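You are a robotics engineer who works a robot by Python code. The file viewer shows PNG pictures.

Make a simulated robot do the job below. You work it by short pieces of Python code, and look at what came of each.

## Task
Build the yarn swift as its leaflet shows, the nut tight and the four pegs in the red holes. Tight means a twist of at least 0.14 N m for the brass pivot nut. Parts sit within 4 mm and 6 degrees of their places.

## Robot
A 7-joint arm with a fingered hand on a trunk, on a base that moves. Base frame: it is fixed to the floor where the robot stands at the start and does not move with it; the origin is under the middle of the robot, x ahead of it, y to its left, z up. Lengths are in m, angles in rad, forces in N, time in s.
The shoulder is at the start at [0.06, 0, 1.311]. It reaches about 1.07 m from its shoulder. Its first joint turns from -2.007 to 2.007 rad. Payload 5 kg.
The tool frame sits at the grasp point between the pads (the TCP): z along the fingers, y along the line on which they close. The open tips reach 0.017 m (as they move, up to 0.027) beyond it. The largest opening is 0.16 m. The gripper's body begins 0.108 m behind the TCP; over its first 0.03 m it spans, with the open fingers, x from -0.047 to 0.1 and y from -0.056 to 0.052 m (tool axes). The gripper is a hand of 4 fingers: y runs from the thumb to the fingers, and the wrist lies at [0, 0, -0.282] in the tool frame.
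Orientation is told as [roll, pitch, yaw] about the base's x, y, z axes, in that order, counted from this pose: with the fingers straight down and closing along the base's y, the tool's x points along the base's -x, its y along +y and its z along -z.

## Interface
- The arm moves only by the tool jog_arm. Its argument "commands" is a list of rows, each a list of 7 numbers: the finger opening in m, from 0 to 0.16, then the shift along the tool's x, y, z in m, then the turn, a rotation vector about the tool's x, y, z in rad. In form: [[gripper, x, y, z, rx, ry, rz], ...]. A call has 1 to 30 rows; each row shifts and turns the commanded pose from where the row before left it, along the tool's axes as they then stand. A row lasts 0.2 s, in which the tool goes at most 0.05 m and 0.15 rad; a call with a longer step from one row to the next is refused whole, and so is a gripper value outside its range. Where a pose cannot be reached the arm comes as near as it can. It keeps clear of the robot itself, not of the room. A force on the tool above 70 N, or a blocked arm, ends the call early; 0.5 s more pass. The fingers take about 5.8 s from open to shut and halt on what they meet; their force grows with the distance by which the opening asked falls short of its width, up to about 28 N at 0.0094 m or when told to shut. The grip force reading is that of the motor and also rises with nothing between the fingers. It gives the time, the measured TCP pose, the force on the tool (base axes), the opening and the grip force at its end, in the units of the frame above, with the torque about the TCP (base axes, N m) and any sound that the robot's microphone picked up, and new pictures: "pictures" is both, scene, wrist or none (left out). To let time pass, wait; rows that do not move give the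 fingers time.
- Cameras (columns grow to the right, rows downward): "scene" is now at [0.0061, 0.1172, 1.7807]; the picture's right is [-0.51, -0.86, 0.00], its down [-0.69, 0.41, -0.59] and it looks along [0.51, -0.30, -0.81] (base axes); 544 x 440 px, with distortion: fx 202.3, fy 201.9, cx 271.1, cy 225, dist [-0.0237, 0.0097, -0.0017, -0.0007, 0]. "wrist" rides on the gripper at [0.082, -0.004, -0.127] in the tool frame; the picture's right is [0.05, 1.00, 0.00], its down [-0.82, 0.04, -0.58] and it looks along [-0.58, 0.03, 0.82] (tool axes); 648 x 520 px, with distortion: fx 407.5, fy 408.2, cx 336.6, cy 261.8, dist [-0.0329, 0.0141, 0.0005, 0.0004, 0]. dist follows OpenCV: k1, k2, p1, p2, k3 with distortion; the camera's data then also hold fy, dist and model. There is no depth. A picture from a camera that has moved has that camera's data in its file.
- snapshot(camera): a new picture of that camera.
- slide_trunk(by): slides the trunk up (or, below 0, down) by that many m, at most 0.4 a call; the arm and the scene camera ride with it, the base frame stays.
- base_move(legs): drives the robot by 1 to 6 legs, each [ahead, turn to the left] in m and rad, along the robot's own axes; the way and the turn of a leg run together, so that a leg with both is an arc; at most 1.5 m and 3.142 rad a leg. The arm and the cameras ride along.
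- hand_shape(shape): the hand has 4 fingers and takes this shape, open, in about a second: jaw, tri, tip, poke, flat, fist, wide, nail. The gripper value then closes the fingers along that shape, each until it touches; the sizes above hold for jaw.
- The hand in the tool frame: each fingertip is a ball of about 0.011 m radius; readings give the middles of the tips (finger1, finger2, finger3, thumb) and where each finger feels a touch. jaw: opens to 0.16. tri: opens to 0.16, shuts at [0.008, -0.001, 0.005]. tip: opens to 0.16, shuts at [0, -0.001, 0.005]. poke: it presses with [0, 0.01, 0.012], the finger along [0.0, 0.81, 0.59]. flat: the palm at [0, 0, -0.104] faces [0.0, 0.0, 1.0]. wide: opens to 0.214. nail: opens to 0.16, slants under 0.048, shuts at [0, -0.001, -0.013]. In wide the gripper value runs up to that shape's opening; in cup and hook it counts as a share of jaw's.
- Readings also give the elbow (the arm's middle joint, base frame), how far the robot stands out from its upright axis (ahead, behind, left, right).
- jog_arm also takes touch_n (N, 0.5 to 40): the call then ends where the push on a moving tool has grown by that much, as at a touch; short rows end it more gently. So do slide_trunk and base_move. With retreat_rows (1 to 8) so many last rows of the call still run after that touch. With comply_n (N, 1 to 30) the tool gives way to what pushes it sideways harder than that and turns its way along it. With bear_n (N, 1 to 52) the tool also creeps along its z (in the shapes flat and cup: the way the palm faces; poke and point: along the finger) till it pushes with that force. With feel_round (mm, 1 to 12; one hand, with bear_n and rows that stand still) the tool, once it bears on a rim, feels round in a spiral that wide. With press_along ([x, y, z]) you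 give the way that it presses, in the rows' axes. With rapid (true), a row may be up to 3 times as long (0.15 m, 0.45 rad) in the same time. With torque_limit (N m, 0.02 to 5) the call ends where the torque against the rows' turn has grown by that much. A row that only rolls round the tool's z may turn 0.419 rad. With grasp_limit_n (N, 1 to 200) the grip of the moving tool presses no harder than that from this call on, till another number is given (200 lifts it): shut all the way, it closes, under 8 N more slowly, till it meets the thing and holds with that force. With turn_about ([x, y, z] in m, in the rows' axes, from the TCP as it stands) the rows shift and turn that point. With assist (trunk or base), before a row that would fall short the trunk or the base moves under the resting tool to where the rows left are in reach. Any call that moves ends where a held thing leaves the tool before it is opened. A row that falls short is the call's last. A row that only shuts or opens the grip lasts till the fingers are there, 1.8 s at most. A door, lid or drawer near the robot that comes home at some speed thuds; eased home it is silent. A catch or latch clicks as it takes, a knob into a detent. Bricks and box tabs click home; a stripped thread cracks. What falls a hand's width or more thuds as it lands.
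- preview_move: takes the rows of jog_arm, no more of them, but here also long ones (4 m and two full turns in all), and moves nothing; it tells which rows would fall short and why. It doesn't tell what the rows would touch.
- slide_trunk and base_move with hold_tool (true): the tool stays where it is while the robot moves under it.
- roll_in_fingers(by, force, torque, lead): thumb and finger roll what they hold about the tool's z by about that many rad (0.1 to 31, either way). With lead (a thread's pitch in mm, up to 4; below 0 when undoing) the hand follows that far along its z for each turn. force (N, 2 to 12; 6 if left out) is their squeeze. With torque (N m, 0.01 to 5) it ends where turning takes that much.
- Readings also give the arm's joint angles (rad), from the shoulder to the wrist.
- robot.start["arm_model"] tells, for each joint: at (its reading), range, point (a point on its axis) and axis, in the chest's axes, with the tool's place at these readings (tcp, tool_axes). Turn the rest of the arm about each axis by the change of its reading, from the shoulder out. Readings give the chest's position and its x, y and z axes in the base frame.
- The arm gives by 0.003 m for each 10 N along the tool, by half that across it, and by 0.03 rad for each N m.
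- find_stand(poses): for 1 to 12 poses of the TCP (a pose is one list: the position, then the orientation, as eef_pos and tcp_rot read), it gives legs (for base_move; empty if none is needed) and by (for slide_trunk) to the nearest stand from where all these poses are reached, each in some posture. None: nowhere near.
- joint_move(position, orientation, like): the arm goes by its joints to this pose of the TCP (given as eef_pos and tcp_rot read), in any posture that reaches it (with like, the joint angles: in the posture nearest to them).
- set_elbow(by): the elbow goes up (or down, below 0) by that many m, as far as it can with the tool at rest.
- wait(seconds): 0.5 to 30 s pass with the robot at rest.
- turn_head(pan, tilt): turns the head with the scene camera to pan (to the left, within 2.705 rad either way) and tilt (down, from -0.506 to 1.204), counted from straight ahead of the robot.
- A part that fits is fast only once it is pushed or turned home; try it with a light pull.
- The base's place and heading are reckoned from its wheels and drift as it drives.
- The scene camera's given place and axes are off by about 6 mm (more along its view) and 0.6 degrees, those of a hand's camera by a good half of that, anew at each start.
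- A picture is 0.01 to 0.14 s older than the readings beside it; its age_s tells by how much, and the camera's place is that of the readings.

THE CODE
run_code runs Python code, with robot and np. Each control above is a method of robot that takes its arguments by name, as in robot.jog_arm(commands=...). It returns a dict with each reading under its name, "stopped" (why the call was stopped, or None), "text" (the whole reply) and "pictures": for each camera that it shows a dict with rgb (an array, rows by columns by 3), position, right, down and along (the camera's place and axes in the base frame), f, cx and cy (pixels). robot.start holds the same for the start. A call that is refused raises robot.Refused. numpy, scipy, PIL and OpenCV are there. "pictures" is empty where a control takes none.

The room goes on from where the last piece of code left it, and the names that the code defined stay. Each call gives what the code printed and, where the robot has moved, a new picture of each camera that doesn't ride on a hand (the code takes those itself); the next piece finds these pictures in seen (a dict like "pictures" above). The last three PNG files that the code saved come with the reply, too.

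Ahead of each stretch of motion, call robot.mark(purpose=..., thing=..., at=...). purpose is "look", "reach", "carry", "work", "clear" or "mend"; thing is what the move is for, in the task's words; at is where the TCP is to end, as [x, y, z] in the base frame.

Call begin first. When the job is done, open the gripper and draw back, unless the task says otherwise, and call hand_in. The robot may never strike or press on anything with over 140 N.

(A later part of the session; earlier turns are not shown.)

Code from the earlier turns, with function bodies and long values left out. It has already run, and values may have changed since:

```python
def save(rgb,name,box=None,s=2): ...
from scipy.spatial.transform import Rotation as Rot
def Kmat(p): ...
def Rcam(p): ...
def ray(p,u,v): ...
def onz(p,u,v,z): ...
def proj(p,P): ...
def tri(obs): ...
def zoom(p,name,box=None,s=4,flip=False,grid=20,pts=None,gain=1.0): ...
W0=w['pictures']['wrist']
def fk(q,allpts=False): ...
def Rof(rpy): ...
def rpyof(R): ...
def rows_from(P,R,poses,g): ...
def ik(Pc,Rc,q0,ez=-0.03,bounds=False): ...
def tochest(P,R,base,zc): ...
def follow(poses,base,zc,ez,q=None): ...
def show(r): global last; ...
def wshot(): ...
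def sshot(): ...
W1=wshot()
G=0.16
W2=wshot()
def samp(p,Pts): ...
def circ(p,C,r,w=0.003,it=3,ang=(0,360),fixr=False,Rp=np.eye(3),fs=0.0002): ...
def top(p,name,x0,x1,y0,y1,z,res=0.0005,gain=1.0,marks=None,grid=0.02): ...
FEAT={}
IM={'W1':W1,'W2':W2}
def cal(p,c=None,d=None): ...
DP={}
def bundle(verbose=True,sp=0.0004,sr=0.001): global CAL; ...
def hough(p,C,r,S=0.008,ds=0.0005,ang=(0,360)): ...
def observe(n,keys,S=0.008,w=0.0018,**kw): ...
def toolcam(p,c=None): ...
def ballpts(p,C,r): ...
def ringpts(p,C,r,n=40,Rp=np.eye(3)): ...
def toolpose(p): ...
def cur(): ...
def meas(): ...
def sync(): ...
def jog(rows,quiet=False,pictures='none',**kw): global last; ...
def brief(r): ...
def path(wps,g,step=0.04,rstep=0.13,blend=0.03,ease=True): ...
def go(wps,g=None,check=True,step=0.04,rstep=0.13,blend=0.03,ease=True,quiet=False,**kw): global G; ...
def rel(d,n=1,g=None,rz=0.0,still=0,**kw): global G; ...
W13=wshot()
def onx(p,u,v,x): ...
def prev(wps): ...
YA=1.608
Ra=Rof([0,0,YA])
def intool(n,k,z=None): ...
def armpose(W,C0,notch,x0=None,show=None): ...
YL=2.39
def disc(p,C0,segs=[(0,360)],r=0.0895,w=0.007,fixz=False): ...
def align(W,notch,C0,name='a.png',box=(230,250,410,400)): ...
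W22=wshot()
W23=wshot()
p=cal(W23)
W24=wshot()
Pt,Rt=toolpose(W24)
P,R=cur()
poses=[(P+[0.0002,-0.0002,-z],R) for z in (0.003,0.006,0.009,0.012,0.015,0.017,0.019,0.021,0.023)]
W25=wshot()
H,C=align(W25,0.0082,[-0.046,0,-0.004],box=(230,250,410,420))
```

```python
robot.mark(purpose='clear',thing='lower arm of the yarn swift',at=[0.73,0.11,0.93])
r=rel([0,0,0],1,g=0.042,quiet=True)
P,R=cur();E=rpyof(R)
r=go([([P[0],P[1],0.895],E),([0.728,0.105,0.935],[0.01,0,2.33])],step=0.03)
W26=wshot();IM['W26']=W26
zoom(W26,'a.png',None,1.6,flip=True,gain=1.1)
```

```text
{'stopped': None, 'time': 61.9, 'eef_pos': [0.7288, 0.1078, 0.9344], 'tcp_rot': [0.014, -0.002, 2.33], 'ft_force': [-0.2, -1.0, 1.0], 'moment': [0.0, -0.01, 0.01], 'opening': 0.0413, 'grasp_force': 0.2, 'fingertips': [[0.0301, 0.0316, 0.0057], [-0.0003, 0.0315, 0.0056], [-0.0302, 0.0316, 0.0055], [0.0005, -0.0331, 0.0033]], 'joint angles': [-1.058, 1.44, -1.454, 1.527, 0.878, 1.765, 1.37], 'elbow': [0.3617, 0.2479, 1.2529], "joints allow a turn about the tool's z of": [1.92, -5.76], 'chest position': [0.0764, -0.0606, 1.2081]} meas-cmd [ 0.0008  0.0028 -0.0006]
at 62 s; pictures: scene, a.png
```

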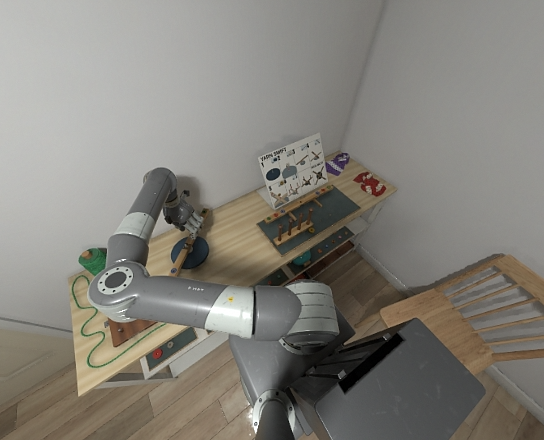

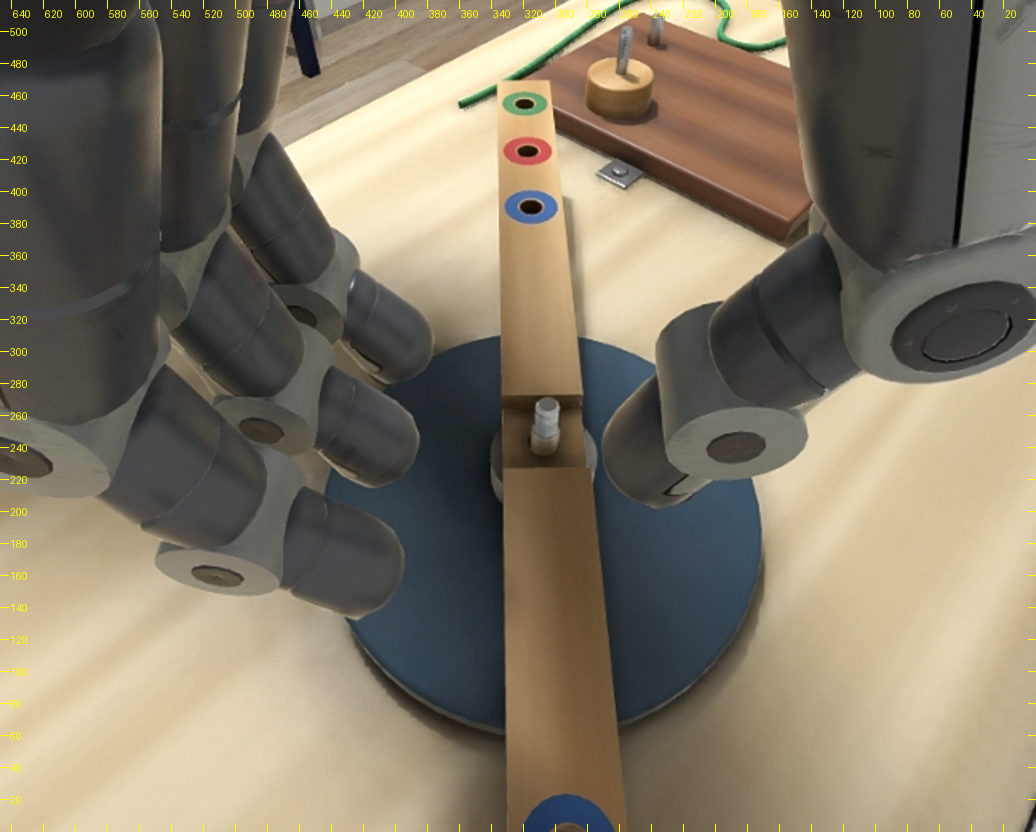

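```python
p=cal(W26);C,uv,e=disc(p,[0.7025,0.1488,0.8185]);print(C)
zt=C[2]+0.0468;dl=np.array([np.cos(YL),np.sin(YL),0])
for s in (0.125,0.17,0.215):
    c=circ(p,hough(p,np.r_[C[:2],zt]+dl*s,0.0123),0.0123,0.0018);d=c['C']-C;print(s,c['C'],c['r'],np.hypot(*d[:2]),np.arctan2(d[1],d[0]))
Fc=FEAT['Fc'][0].copy();T=Fc+Ra@np.array([0.060,0.0,0]);print(T)
robot.mark(purpose='reach',thing='upper arm of the yarn swift (notch down)',at=[float(T[0]),float(T[1]),0.842])
r=go([([0.69,-0.05,1.0],[0,0,1.95]),([0.665,-0.25,1.005],[0,0,YA]),([T[0],-0.52,1.0],[0,0,YA]),([T[0],T[1],0.93],[0,0,YA]),([T[0],T[1],0.868],[0,0,YA])],g=0.042,blend=0.05)
W27=wshot();IM['W27']=W27
print(armpose(W27,[-0.06,0,0.025],0.0,show='a.png'))
```

```text
[0.7024 0.1481 0.8173]
0.125 [0.6085 0.2352 0.8641] 0.012498803247386855 0.12804596512739355 2.3939557471902315
0.17 [0.5752 0.2662 0.8641] 0.012457794935598879 0.17357399555454528 2.393772795909568
0.215 [0.5419 0.2971 0.8641] 0.012430366599847097 0.21903054730422278 2.39340357833125
[ 0.668  -0.5495  0.8428]
{'stopped': None, 'time': 66.7, 'eef_pos': [0.6675, -0.5491, 0.8653], 'tcp_rot': [-0.005, -0.002, 1.609], 'ft_force': [-0.6, 1.0, 0.0], 'moment': [-0.02, -0.01, 0.01], 'opening': 0.0413, 'grasp_force': 0.1, 'fingertips': [[0.0301, 0.0316, 0.0057], [-0.0003, 0.0315, 0.0056], [-0.0302, 0.0316, 0.0055], [0.0005, -0.0331, 0.0033]], 'joint angles': [0.229, 1.555, -1.384, 1.012, 0.942, 1.705, 1.339], 'elbow': [0.5059, -0.1956, 1.2009], "joints allow a turn about the tool's z of": [1.745, -5.061], 'chest position': [0.0771, -0.062, 1.2023]} meas-cmd [-0.0005  0.0004 -0.0027]
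(array([-0.0585, -0.0013,  0.0227, -0.005 , -0.0025, -0.0051]), array([0.0001, 0.0001]), 4, np.float64(3.715429989814655e-05))
at 67 s; pictures: scene, a.png
```

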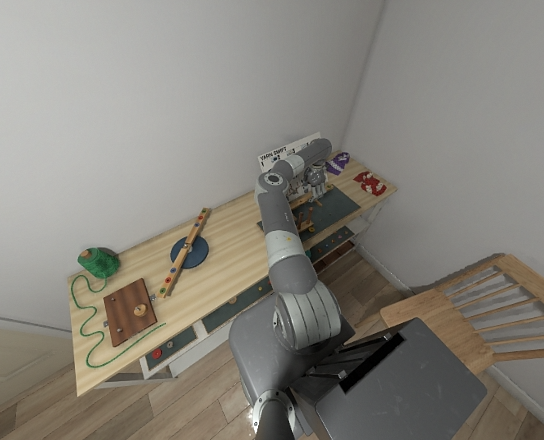

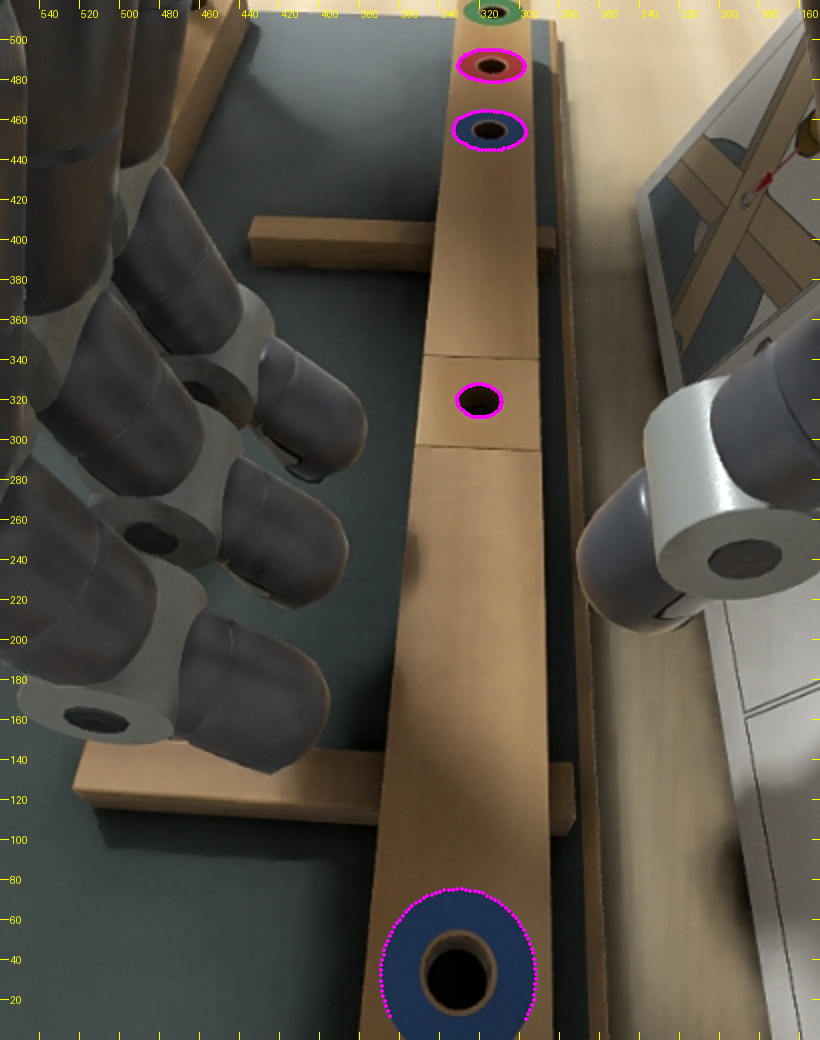

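```python
P,R=cur();d=R@np.array([0.001,-0.001,0])
poses=[(P+d+[0,0,-z],R) for z in (0.004,0.009,0.014,0.018,0.021,0.0235)]
r=jog(rows_from(P,R,poses,G),touch_n=3)
W28=wshot()
print(armpose(W28,[-0.06,0,-0.001],0.0,show='a.png'))
```

```text
{'stopped': None, 'time': 68.3, 'eef_pos': [0.6697, -0.5503, 0.8438], 'tcp_rot': [-0.005, -0.002, 1.609], 'ft_force': [-0.3, 0.2, -0.6], 'moment': [0.0, 0.0, 0.01], 'opening': 0.0413, 'grasp_force': 0.1, 'fingertips': [[0.0301, 0.0316, 0.0057], [-0.0003, 0.0315, 0.0056], [-0.0302, 0.0316, 0.0055], [0.0005, -0.0331, 0.0033]], 'joint angles': [0.246, 1.585, -1.37, 0.976, 0.969, 1.672, 1.37], 'elbow': [0.5011, -0.2007, 1.1901], "joints allow a turn about the tool's z of": [1.745, -5.061], 'chest position': [0.0773, -0.0622, 1.2023]} meas-cmd [ 0.0007  0.0001 -0.0007]
(array([-0.0604,  0.0018,  0.0005, -0.007 , -0.0036, -0.0048]), array([0.0001, 0.    ]), 4, np.float64(4.894110907943217e-05))
at 68 s; pictures: scene, a.png
```

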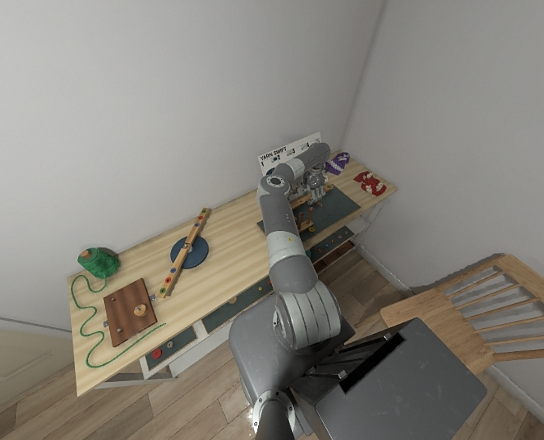

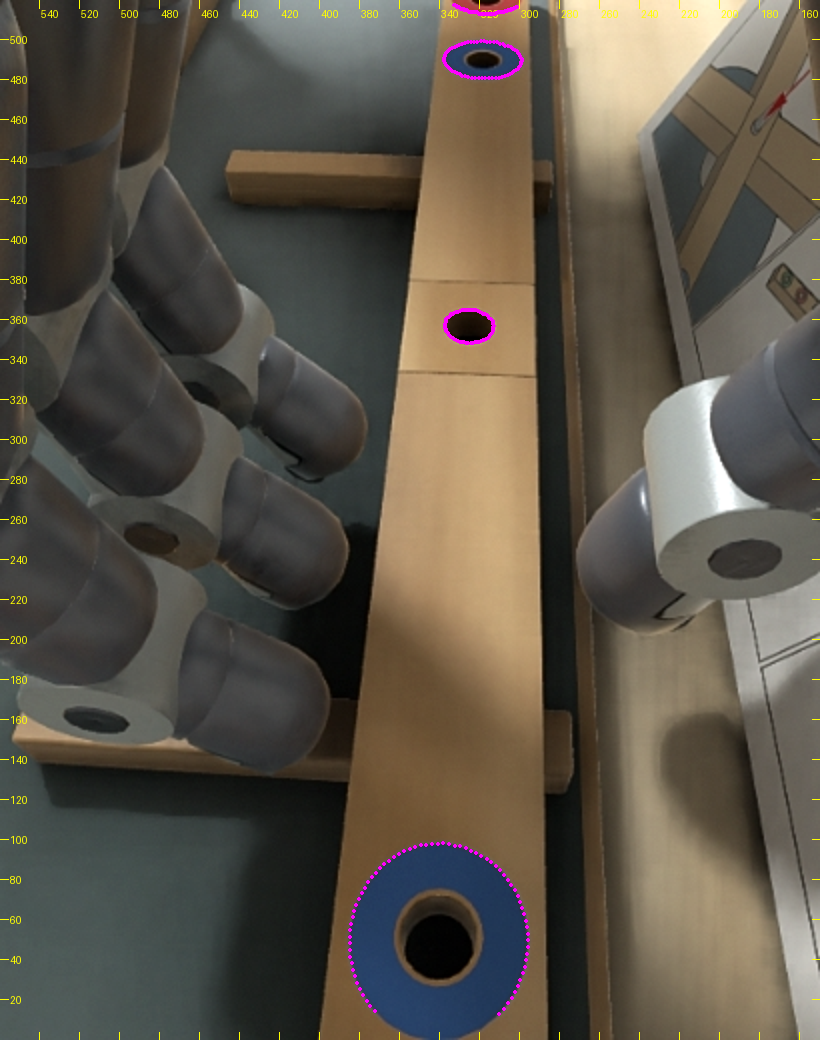

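```python
P,R=cur()
r=rel(R@np.array([0,0.0012,0])+[0,0,-0.0022],2,touch_n=2.5)
r=rel([0,0,0],1,g=0.0,still=3,grasp_limit_n=24)
W29=wshot()
print(armpose(W29,[-0.06,0,-0.002],0.0,show='a.png'))
```

```text
{'stopped': None, 'time': 69.2, 'eef_pos': [0.6698, -0.5498, 0.8413], 'tcp_rot': [-0.005, -0.001, 1.609], 'ft_force': [0.0, 0.0, -0.3], 'moment': [0.01, 0.0, -0.03], 'opening': 0.0413, 'grasp_force': 0.0, 'fingertips': [[0.0301, 0.0316, 0.0057], [-0.0003, 0.0315, 0.0056], [-0.0302, 0.0316, 0.0055], [0.0005, -0.0331, 0.0033]], 'joint angles': [0.243, 1.588, -1.367, 0.983, 0.972, 1.665, 1.368], 'elbow': [0.502, -0.1992, 1.1898], "joints allow a turn about the tool's z of": [1.745, -5.061], 'chest position': [0.0772, -0.0622, 1.2023]} meas-cmd [ 0.002   0.0007 -0.001 ]
{'stopped': None, 'time': 71.0, 'eef_pos': [0.6695, -0.55, 0.8417], 'tcp_rot': [-0.004, -0.001, 1.609], 'ft_force': [0.4, 1.0, 1.7], 'mean force': [-0.57, -0.3, 1.4], 'moment': [-0.05, 0.04, 0.0], 'opening': 0.0255, 'grasp_force': 23.7, 'fingertips': [[0.03, 0.024, 0.0075], [-0.0001, 0.0237, 0.006], [-0.0291, 0.0233, 0.0057], [-0.0004, -0.024, 0.0036]], 'touch': [[0.0308, 0.0175, 0.0102], [0.0003, 0.0151, 0.0055], [-0.0302, 0.0152, 0.0063], [0.0004, -0.0146, 0.004]], 'joint angles': [0.243, 1.588, -1.368, 0.983, 0.97, 1.667, 1.368], 'elbow': [0.5018, -0.1972, 1.1881], "joints allow a turn about the tool's z of": [1.745, -5.061], 'chest position': [0.0771, -0.0621, 1.2023]} meas-cmd [ 0.0017  0.0005 -0.0006]
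(array([-0.0601,  0.0013, -0.0026,  0.0211, -0.0047, -0.0001]), array([0.0001, 0.0001]), 3, np.float64(4.356138679346704e-05))
at 71 s; pictures: scene, a.png
```

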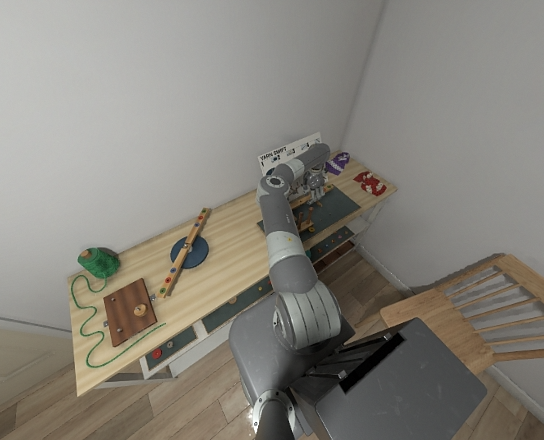

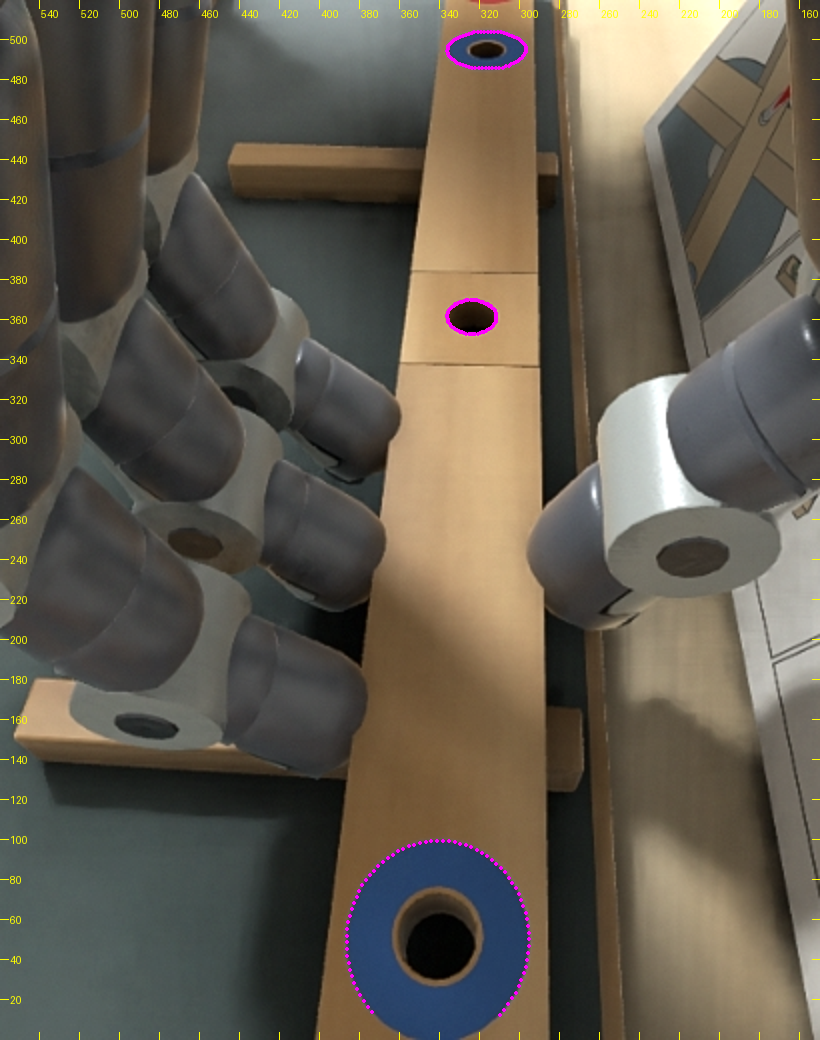

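```python
robot.mark(purpose='carry',thing='upper arm of the yarn swift (notch down)',at=[0.661,0.104,0.863])
P,R=cur()
r=jog(rows_from(P,R,[(P+[0,0,z],R) for z in (0.004,0.011,0.021,0.034,0.046)],G),quiet=True)
W30=wshot();xa,_,n,e=armpose(W30,[-0.06,0,-0.002],0.0);print(xa,n,e,r['touch'],r['ft_force'])
assert n>=3 and abs(xa[4])<0.04 and abs(xa[3])<0.08
Rp=Rot.from_rotvec(xa[3:]+[0.0,0.001,0]).as_matrix()
YU=2.3937-np.pi/2
BOLT=np.array([0.7022,0.1483,0.882])
Rt=Rof([0,0,YU])@Rp.T;HB=xa[:3]+Rp@np.array([0,0,0.008])
T=BOLT+[0,0,0.014]-Rt@HB;E=rpyof(Rt);print(T,E)
P,R=cur()
r=go([([P[0],P[1],0.96],[0,0,YA]),([0.66,-0.42,0.99],[0,0,YA]),([0.645,-0.10,0.99],[0,0,1.35]),(T+[-0.008,-0.008,0.035],E),(T,E)],blend=0.04)
W31=wshot();IM['W31']=W31
H,C=align(W31,0.0,[-0.06,0,-0.002]);zoom(W31,'a.png',None,1.8,flip=True,gain=1.1)
```

```text
[-0.0601  0.0014 -0.0017  0.0204  0.0076 -0.0012] 4 4.877591577097788e-05 [[0.0303, 0.0149, 0.0059], [0.0002, 0.0145, 0.0061], [-0.03, 0.0149, 0.0061], [-0.0005, -0.0143, 0.0042]] [-0.2, 0.6, -1.8]
[0.6622 0.1034 0.9017] [ 0.0204 -0.0086  0.8216]
{'stopped': None, 'time': 77.1, 'eef_pos': [0.6652, 0.1036, 0.8986], 'tcp_rot': [0.019, -0.007, 0.819], 'ft_force': [-0.1, -1.0, -1.1], 'moment': [-0.09, 0.07, 0.0], 'opening': 0.0256, 'grasp_force': 24.4, 'fingertips': [[0.0294, 0.0228, 0.0061], [0.0003, 0.0234, 0.0063], [-0.0295, 0.0226, 0.0059], [-0.0004, -0.024, 0.0036]], 'touch': [[0.0299, 0.0153, 0.0056], [0.0012, 0.0148, 0.0062], [-0.0303, 0.0153, 0.0068], [-0.0005, -0.0148, 0.0042]], 'joint angles': [-1.194, 1.77, -1.682, 1.77, 1.007, 2.155, 2.58], 'elbow': [0.3161, 0.2752, 1.1329], "joints allow a turn about the tool's z of": [0.175, -6.283], 'chest position': [0.0773, -0.0618, 1.2021]} meas-cmd [ 0.003   0.0002 -0.0031]
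in hand [-0.0602  0.0014 -0.0011  0.0155  0.0195 -0.0053] 4 hole bottom [0.7065 0.1485 0.8927] arm rpy [0.0003 0.0151 0.8252]
disc [0.7014 0.1477 0.8194] 66 9e-05 delta [-0.0052 -0.0007] hole z (disc-referred) 0.8918
at 77 s; pictures: scene, a.png
```

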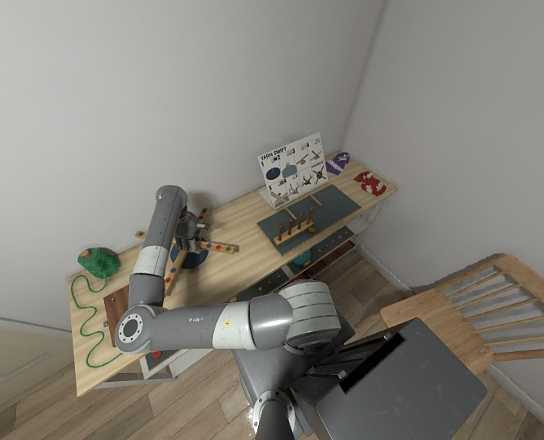

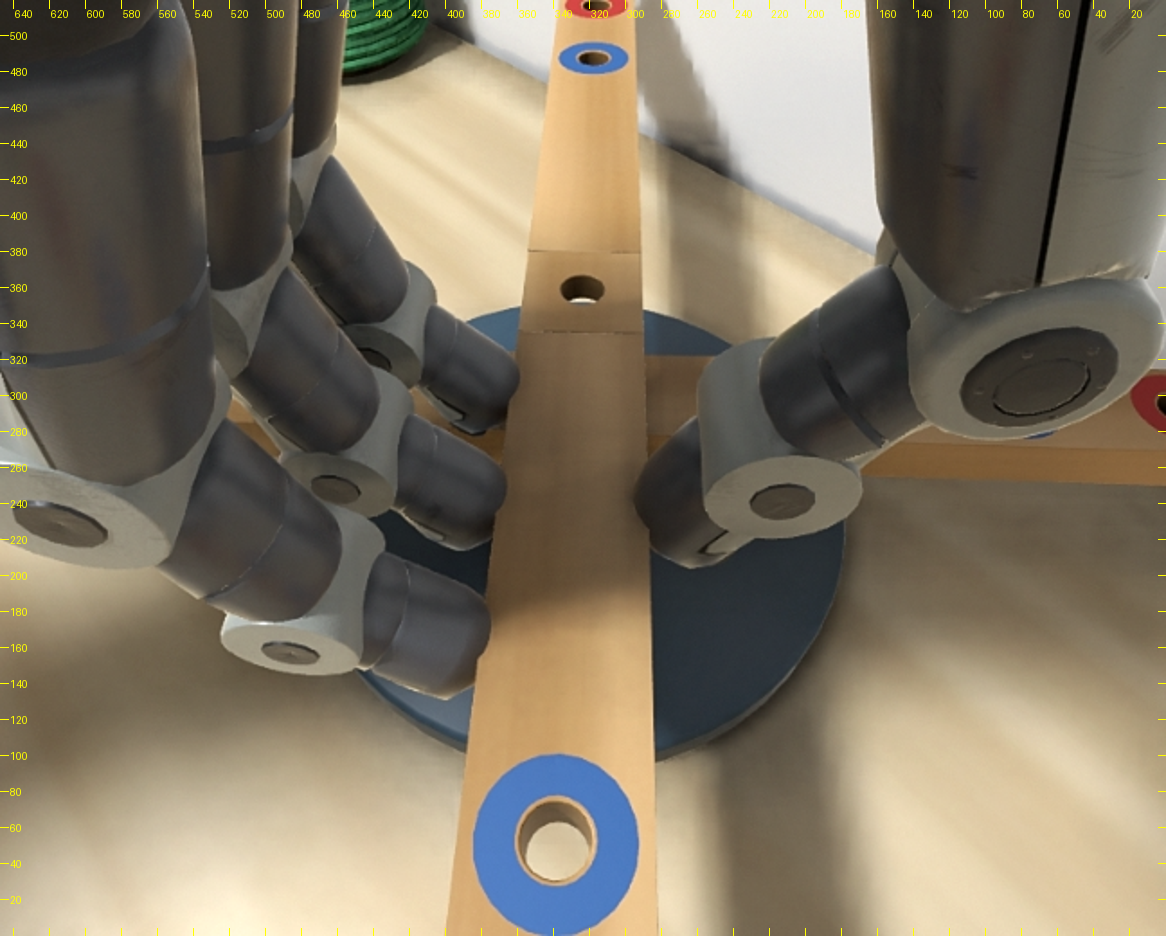

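```python
p=cal(W31);zt=C[2]+0.048
c=circ(p,np.r_[C[:2],zt]-dl*0.17,0.0123,0.003,ang=(137-70,137+70),fixr=True);d=c['C']-C;print(c['res'],np.hypot(*d[:2]),np.arctan2(d[1],d[0])+np.pi)
def fix(dpos,dpitch=0,dyaw=0,droll=0,n=2,pt=None,still=0,**kw):
    P,R=cur();E=rpyof(R);Rn=Rof(E+[droll,dpitch,dyaw]);Pn=P+R@pt+np.array(dpos)-Rn@pt
    rv=Rot.from_matrix(Rn@R.T).as_rotvec()
    return jog(rows_from(P,R,[(P+(Pn-P)*(i+1)/n,Rot.from_rotvec(rv*(i+1)/n).as_matrix()@R) for i in range(n)],G)+[[float(G),0,0,0,0,0,0]]*still,**kw)
r=fix([-0.0046,-0.0007,-0.007],dpitch=-0.014,dyaw=-0.002,pt=HB,n=3)
W32=wshot();H,C=align(W32,0.0,[-0.06,0,-0.001],box=(230,280,410,420))
```

```text
7.436391022306449e-05 0.16962334481384966 2.391406978646935
{'stopped': None, 'time': 78.1, 'eef_pos': [0.6587, 0.1025, 0.892], 'tcp_rot': [0.022, -0.019, 0.82], 'ft_force': [0.0, 0.0, -2.1], 'moment': [-0.07, 0.1, 0.01], 'opening': 0.0256, 'grasp_force': 24.5, 'fingertips': [[0.0294, 0.0228, 0.0061], [0.0003, 0.0234, 0.0063], [-0.0295, 0.0226, 0.0059], [-0.0004, -0.024, 0.0036]], 'touch': [[0.0307, 0.0142, 0.0058], [-0.0003, 0.015, 0.0057], [-0.0302, 0.0153, 0.0067], [0.0005, -0.015, 0.0032]], 'joint angles': [-1.206, 1.791, -1.679, 1.803, 1.03, 2.168, 2.557], 'elbow': [0.3107, 0.2754, 1.1176], "joints allow a turn about the tool's z of": [0.0, -6.283], 'chest position': [0.0768, -0.0619, 1.2014]} meas-cmd [ 0.0012 -0.0002 -0.0019]
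in hand [-0.0602  0.0014 -0.001   0.0173  0.0189 -0.0054] 4 hole bottom [0.6999 0.1467 0.8864] arm rpy [0.0003 0.0001 0.8265]
disc [0.7011 0.1477 0.8197] 65 0.0001 delta [0.0012 0.001 ] hole z (disc-referred) 0.8852
at 78 s; pictures: scene, a.png
```

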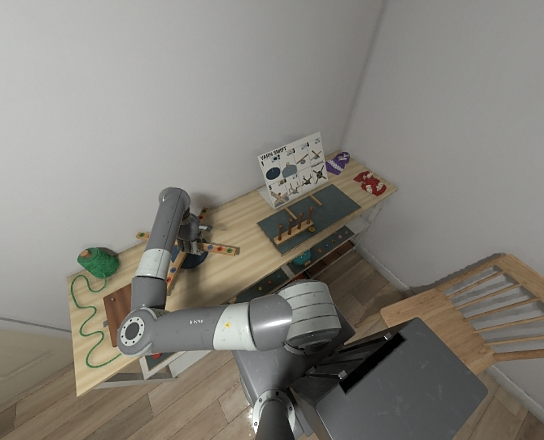

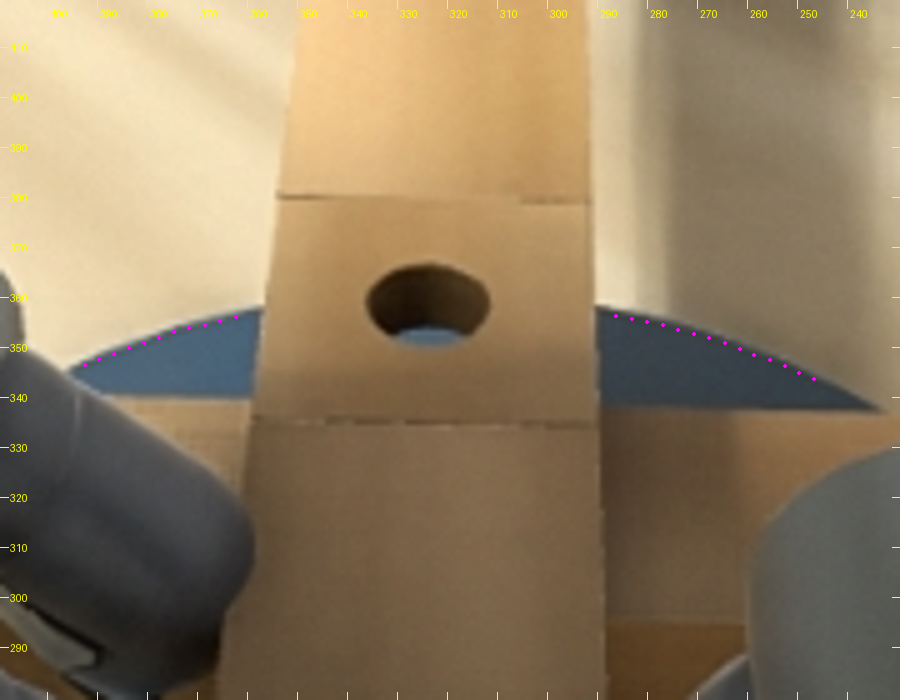

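```python
P,R=cur();Rn=Rof(rpyof(R)+[0,0,-0.004]);Pn=P+R@HB-Rn@HB+[0.001,0.0009,0]
r=jog(rows_from(P,R,[(Pn+[0,0,-z],Rn) for z in (0.0005,0.003,0.006,0.0095,0.013,0.0158)],G),touch_n=3)
W33=wshot();H,C=align(W33,0.0,[-0.06,0,-0.001],box=(230,280,410,420))
p=cal(W33);print('tip',circ(p,hough(p,np.r_[C[:2],C[2]+0.0638],0.003,0.002,0.00025),0.003,0.0008)['C'])
c=circ(p,np.r_[C[:2],C[2]+0.048]-dl*0.17,0.0123,0.003,ang=(137-40,137+40),fixr=True);d=c['C']-C;print(c['res'],np.hypot(*d[:2]),np.arctan2(d[1],d[0])+np.pi)
```

```text
{'stopped': None, 'time': 79.7, 'eef_pos': [0.6583, 0.1033, 0.8772], 'tcp_rot': [0.02, -0.022, 0.813], 'ft_force': [0.6, 0.1, -1.6], 'moment': [-0.08, 0.07, 0.01], 'opening': 0.0255, 'grasp_force': 24.0, 'fingertips': [[0.0294, 0.0228, 0.0061], [0.0003, 0.0234, 0.0063], [-0.0295, 0.0226, 0.0059], [-0.0004, -0.024, 0.0036]], 'touch': [[0.0296, 0.0154, 0.0064], [0.0004, 0.0145, 0.0057], [-0.0302, 0.0153, 0.0068], [-0.0001, -0.0156, 0.0047]], 'joint angles': [-1.215, 1.803, -1.655, 1.799, 1.073, 2.126, 2.595], 'elbow': [0.31, 0.2738, 1.1135], "joints allow a turn about the tool's z of": [0.0, -6.283], 'chest position': [0.0767, -0.0618, 1.2013]} meas-cmd [-0.     -0.0004 -0.0009]
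in hand [-0.0601  0.0014 -0.0013  0.0185  0.0208 -0.0052] 4 hole bottom [0.7013 0.1482 0.8709] arm rpy [-0.0046  0.0013  0.8193]
disc [0.702  0.1478 0.8188] 48 8e-05 delta [ 0.0007 -0.0005] hole z (disc-referred) 0.8707
tip [0.7023 0.1476 0.8826]
6.058396542541443e-05 0.17623412085966925 2.3896959719404576
at 80 s; pictures: scene, a.png
```

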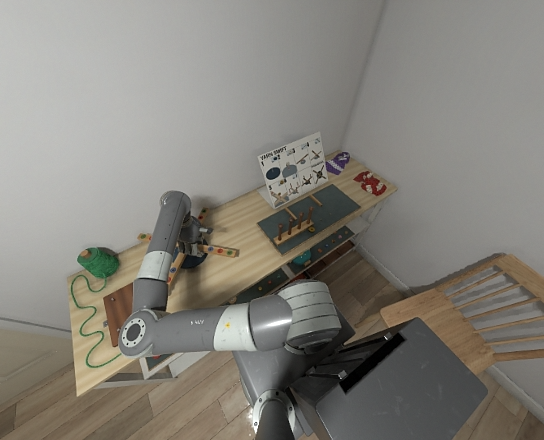

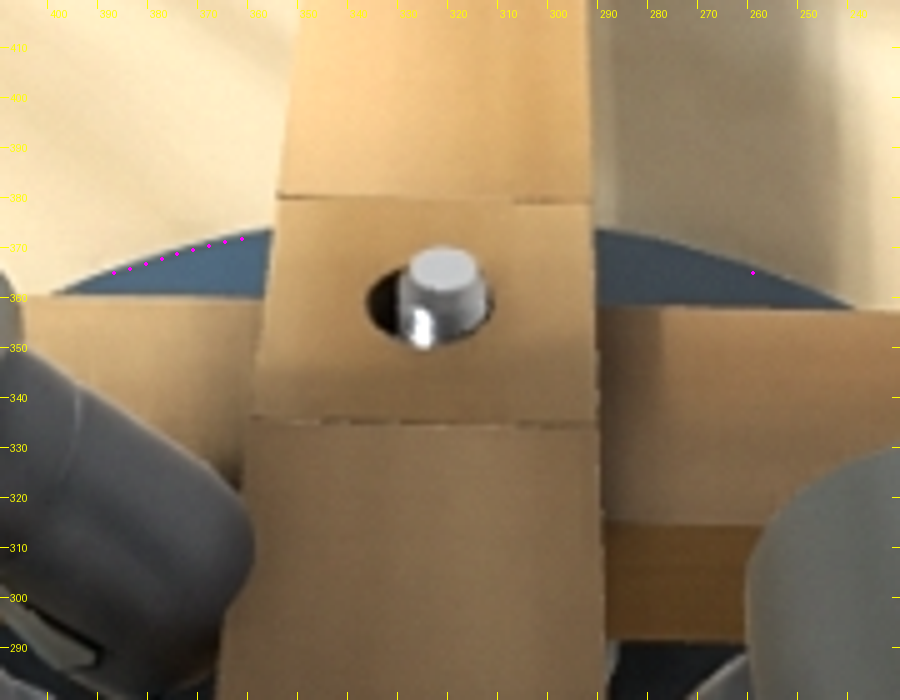

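```python
P,R=cur();Pn=P+[0.0009,-0.0006,0]
r=jog(rows_from(P,R,[(Pn+[0,0,-z],R) for z in (0.0005,0.002,0.004,0.006,0.008,0.010,0.012,0.014,0.016,0.018,0.020)],G),touch_n=4)
W34=wshot();H,C=align(W34,0.0,[-0.06,0,-0.001],box=(230,280,410,420))
```

```text
{'stopped': "stopped in row 10: the force on the tool changed by as much as was asked; the commanded pose now lies on the row's line, as far along as the tool got", 'time': 82.2, 'eef_pos': [0.6597, 0.1036, 0.8648], 'tcp_rot': [0.02, -0.024, 0.813], 'ft_force': [0.7, 0.4, -0.5], 'moment': [-0.03, 0.0, -0.03], 'opening': 0.0255, 'grasp_force': 24.0, 'fingertips': [[0.0294, 0.0228, 0.0061], [0.0003, 0.0234, 0.0063], [-0.0295, 0.0226, 0.0059], [-0.0004, -0.024, 0.0036]], 'touch': [[0.0301, 0.0144, 0.0064], [-0.0006, 0.0149, 0.006], [-0.03, 0.0145, 0.0063], [0.0005, -0.0153, 0.0037]], 'joint angles': [-1.218, 1.806, -1.623, 1.796, 1.112, 2.08, 2.621], 'elbow': [0.3072, 0.2778, 1.1157], "joints allow a turn about the tool's z of": [0.0, -6.283], 'chest position': [0.0775, -0.0609, 1.2015]} meas-cmd [0. 0. 0.]
in hand [-0.0602  0.0011 -0.0015  0.0154  0.0085 -0.0014] 4 hole bottom [0.701  0.1484 0.8594] arm rpy [-0.0022 -0.0134  0.8139]
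disc [0.7009 0.1483 0.8204] 42 0.0001 delta [-0.0002 -0.0002] hole z (disc-referred) 0.8575
at 82 s; pictures: scene, a.png
```

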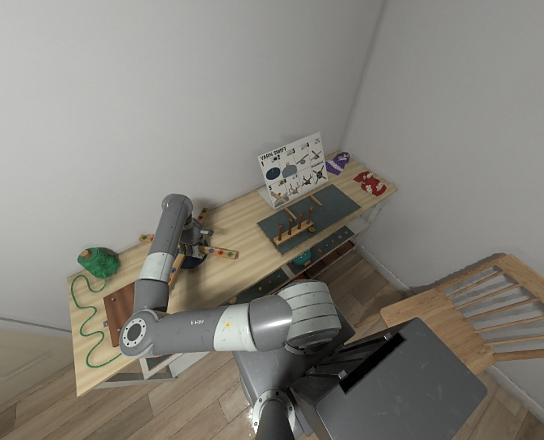

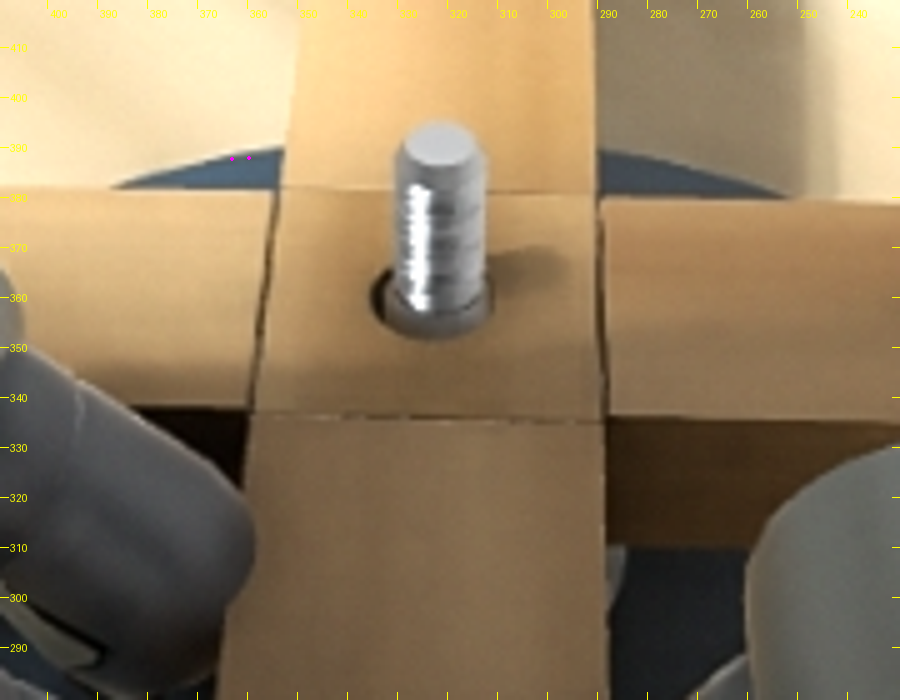

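```python
robot.mark(purpose='clear',thing='upper arm of the yarn swift',at=[0.655,0.09,0.95])
r=rel([0,0,0],1,g=0.042,quiet=True)
P,R=cur();E=rpyof(R)
r=go([([P[0],P[1],0.90],E),([0.655,0.085,0.955],[0,0,0.98])],step=0.03)
W35=wshot();IM['W35']=W35
zoom(W35,'a.png',None,1.6,flip=True,gain=1.1)
c1,c2,c3=[cal(IM[n],d=DP[n]) for n in ('W1','W2','W3')]
N=FEAT['nut'][0]
zoom(W2,'b.png',(420,80,540,270),6,flip=True,gain=1.6,grid=10,pts=np.r_[ringpts(c2,N,0.015),ringpts(c2,N-[0,0,0.016],0.015)])
zoom(W1,'c.png',(345,215,465,370),7,flip=True,gain=1.6,grid=10,pts=np.r_[ringpts(c1,N,0.015),ringpts(c1,N-[0,0,0.016],0.015)])
```

```text
{'stopped': None, 'time': 84.9, 'eef_pos': [0.6554, 0.0847, 0.9532], 'tcp_rot': [-0.006, -0.003, 0.978], 'ft_force': [0.4, -0.7, 0.6], 'moment': [0.0, 0.0, -0.03], 'opening': 0.0416, 'grasp_force': 0.0, 'fingertips': [[0.0305, 0.0305, 0.0055], [-0.0002, 0.0309, 0.0059], [-0.0297, 0.0314, 0.0065], [-0.0003, -0.0345, 0.0035]], 'joint angles': [-1.21, 1.6, -1.669, 1.831, 0.887, 2.054, 2.41], 'elbow': [0.3132, 0.2815, 1.1955], "joints allow a turn about the tool's z of": [0.698, -6.283], 'chest position': [0.0773, -0.0609, 1.2015]} meas-cmd [ 0.0004 -0.0003 -0.0018]
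at 85 s; pictures: scene, a.png, b.png, c.png
```

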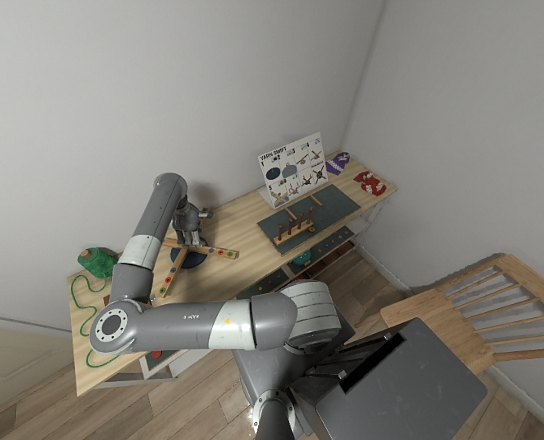

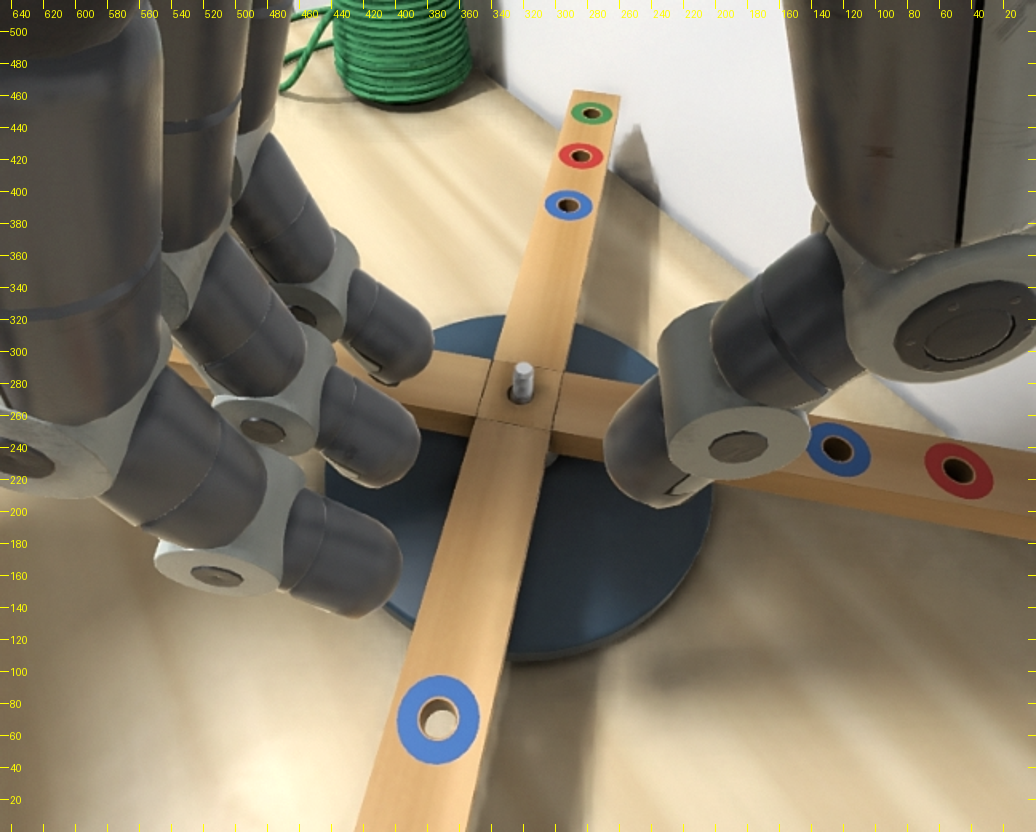

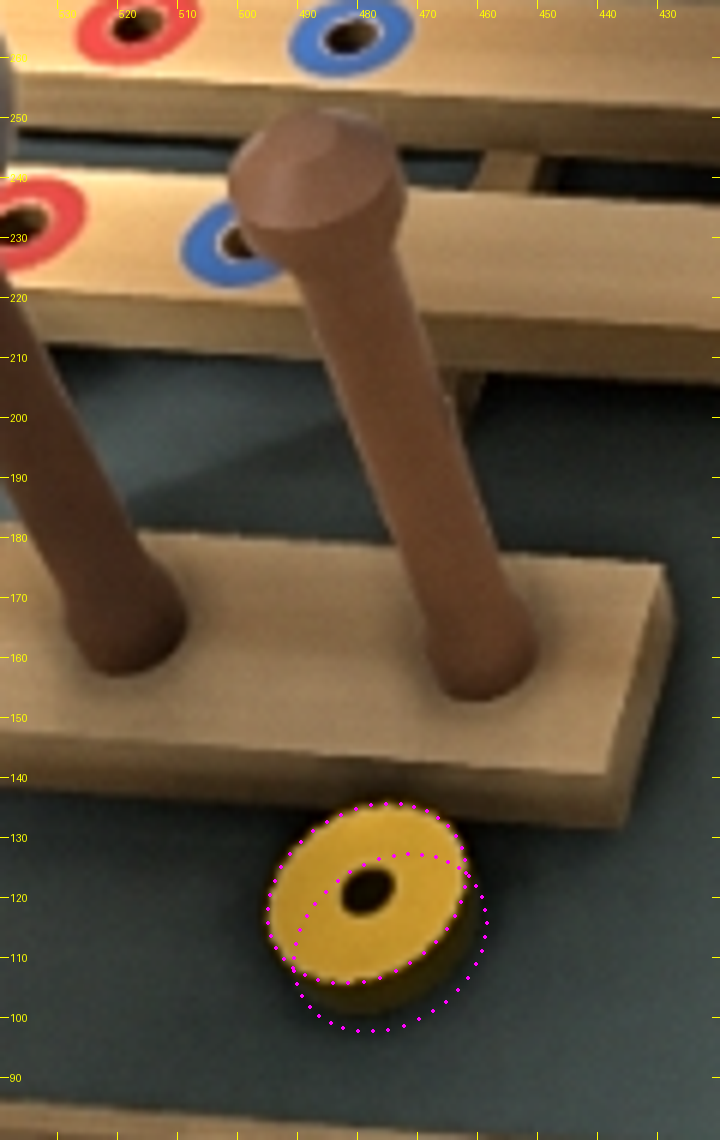

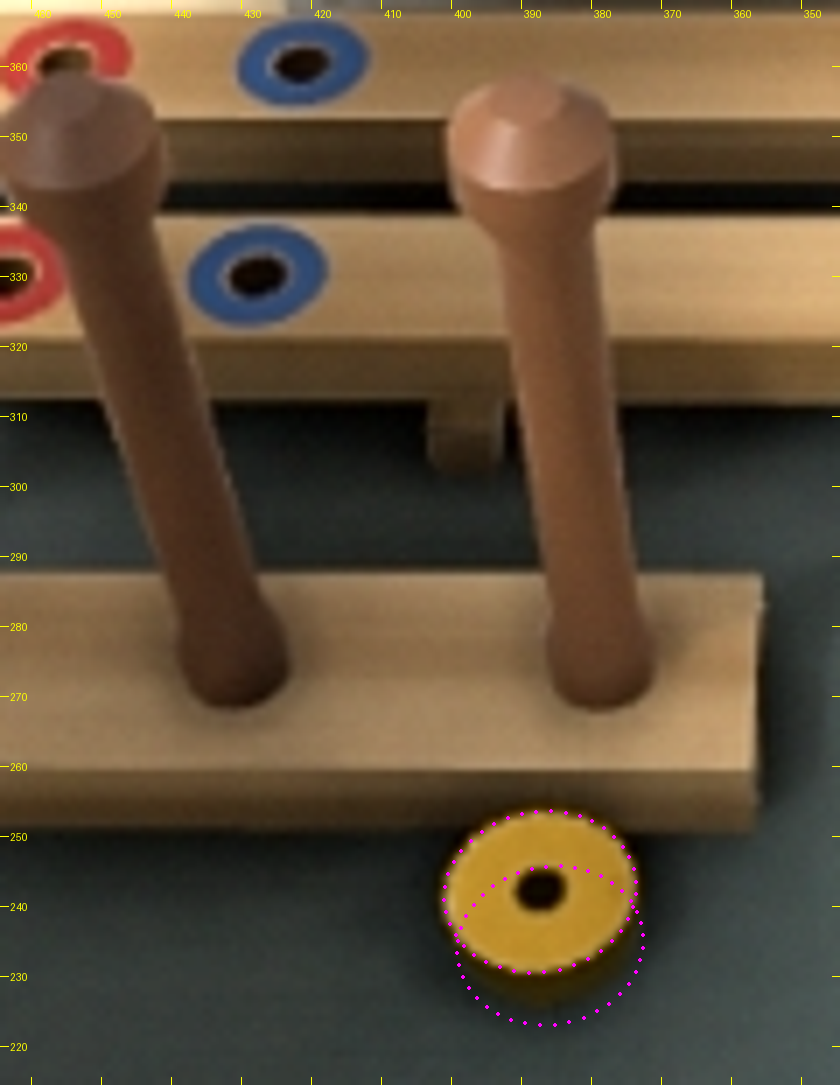

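```python
print('rack NR',tri([(c1,357,259.5),(c2,438.5,141)]));print('rack FR',tri([(c1,355.5,287.3),(c2,429,175.5)]));print('rack NR bottom',tri([(c1,356.5,251),(c2,435.7,132)]))
print('peg4 top',tri([(c1,389,354.5),(c2,489.5,246.5)]),'foot',tri([(c1,378.5,274),(c2,459,160)]))
c0=cal(W0)
print('peg3 top',tri([(c1,456.5,354.5),(c2,555,250)])[0],onz(c1,456.5,354.5,0.952),'foot',tri([(c1,431,274),(c2,518.5,164.5)]))
for uv in ((378.5,274),(431,274),(483.5,274.5),(535.5,275)): print(onz(c1,*uv,0.8315))
print('rack front',onz(c1,520,259.7,0.8315),onz(c1,357,259.5,0.8315))
p=cal(W35);C,uv,e=disc(p,[0.7025,0.1488,0.8185]);print(C,len(uv))
du=np.array([np.cos(0.815),np.sin(0.815),0]);dl=np.array([-du[1],du[0],0])
for nm,v in (('U+b',du*.125),('U+r',du*.17),('U+g',du*.215),('U-b',-du*.125),('L-b',-dl*.125),('L-r',-dl*.17)):
    c=circ(p,hough(p,np.r_[C[:2],0.8655]+v,0.0123),0.0123,0.0018);d=c['C']-C;print(nm,c['C'],round(c['r'],4),round(np.hypot(*d[:2]),4),round(np.arctan2(d[1],d[0])%(np.pi/2),4))
zoom(W2,'a.png',(395,290,470,378),10,flip=True,gain=1.6,grid=0)
zoom(sshot(),'b.png',(140,180,240,290),9,grid=0)
```

```text
rack NR (array([ 0.5099, -0.4601,  0.8318]), [array([0.1, 0.1]), array([-0.1, -0.2])])
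rack FR (array([ 0.5487, -0.4591,  0.8334]), [array([0. , 0.1]), array([-0. , -0.1])])
rack NR bottom (array([ 0.5101, -0.46  ,  0.8144]), [array([0.1, 0.1]), array([-0.1, -0.2])])
peg4 top (array([ 0.5267, -0.4349,  0.9558]), [array([0.1, 0.3]), array([-0.1, -0.3])]) foot (array([ 0.5274, -0.4343,  0.8337]), [array([-0.1, -0.1]), array([0.1, 0.2])])
peg3 top [ 0.5409 -0.3665  0.9393] [ 0.528  -0.3721  0.952 ] foot (array([ 0.5245, -0.3741,  0.8347]), [array([0.1, 0.2]), array([-0.1, -0.2])])
[ 0.5293 -0.4339  0.8315]
[ 0.5266 -0.3732  0.8315]
[ 0.5246 -0.312   0.8315]
[ 0.5226 -0.2509  0.8315]
rack front [ 0.502  -0.2757  0.8315] [ 0.51   -0.4602  0.8315]
[0.7006 0.1494 0.816 ] 89
U+b [0.7852 0.2395 0.8655] 0.0123 0.1236 0.8173
U+r [0.8158 0.2721 0.8655] 0.0123 0.1683 0.8167
U+g [0.8465 0.3046 0.8655] 0.0122 0.213 0.8163
U-b [0.6141 0.0582 0.8655] 0.0123 0.1256 0.8119
L-b [0.7909 0.064  0.8655] 0.0123 0.1243 0.8132
L-r [0.8237 0.0334 0.8655] 0.0123 0.1691 0.8153
at 85 s; pictures: a.png, b.png
```

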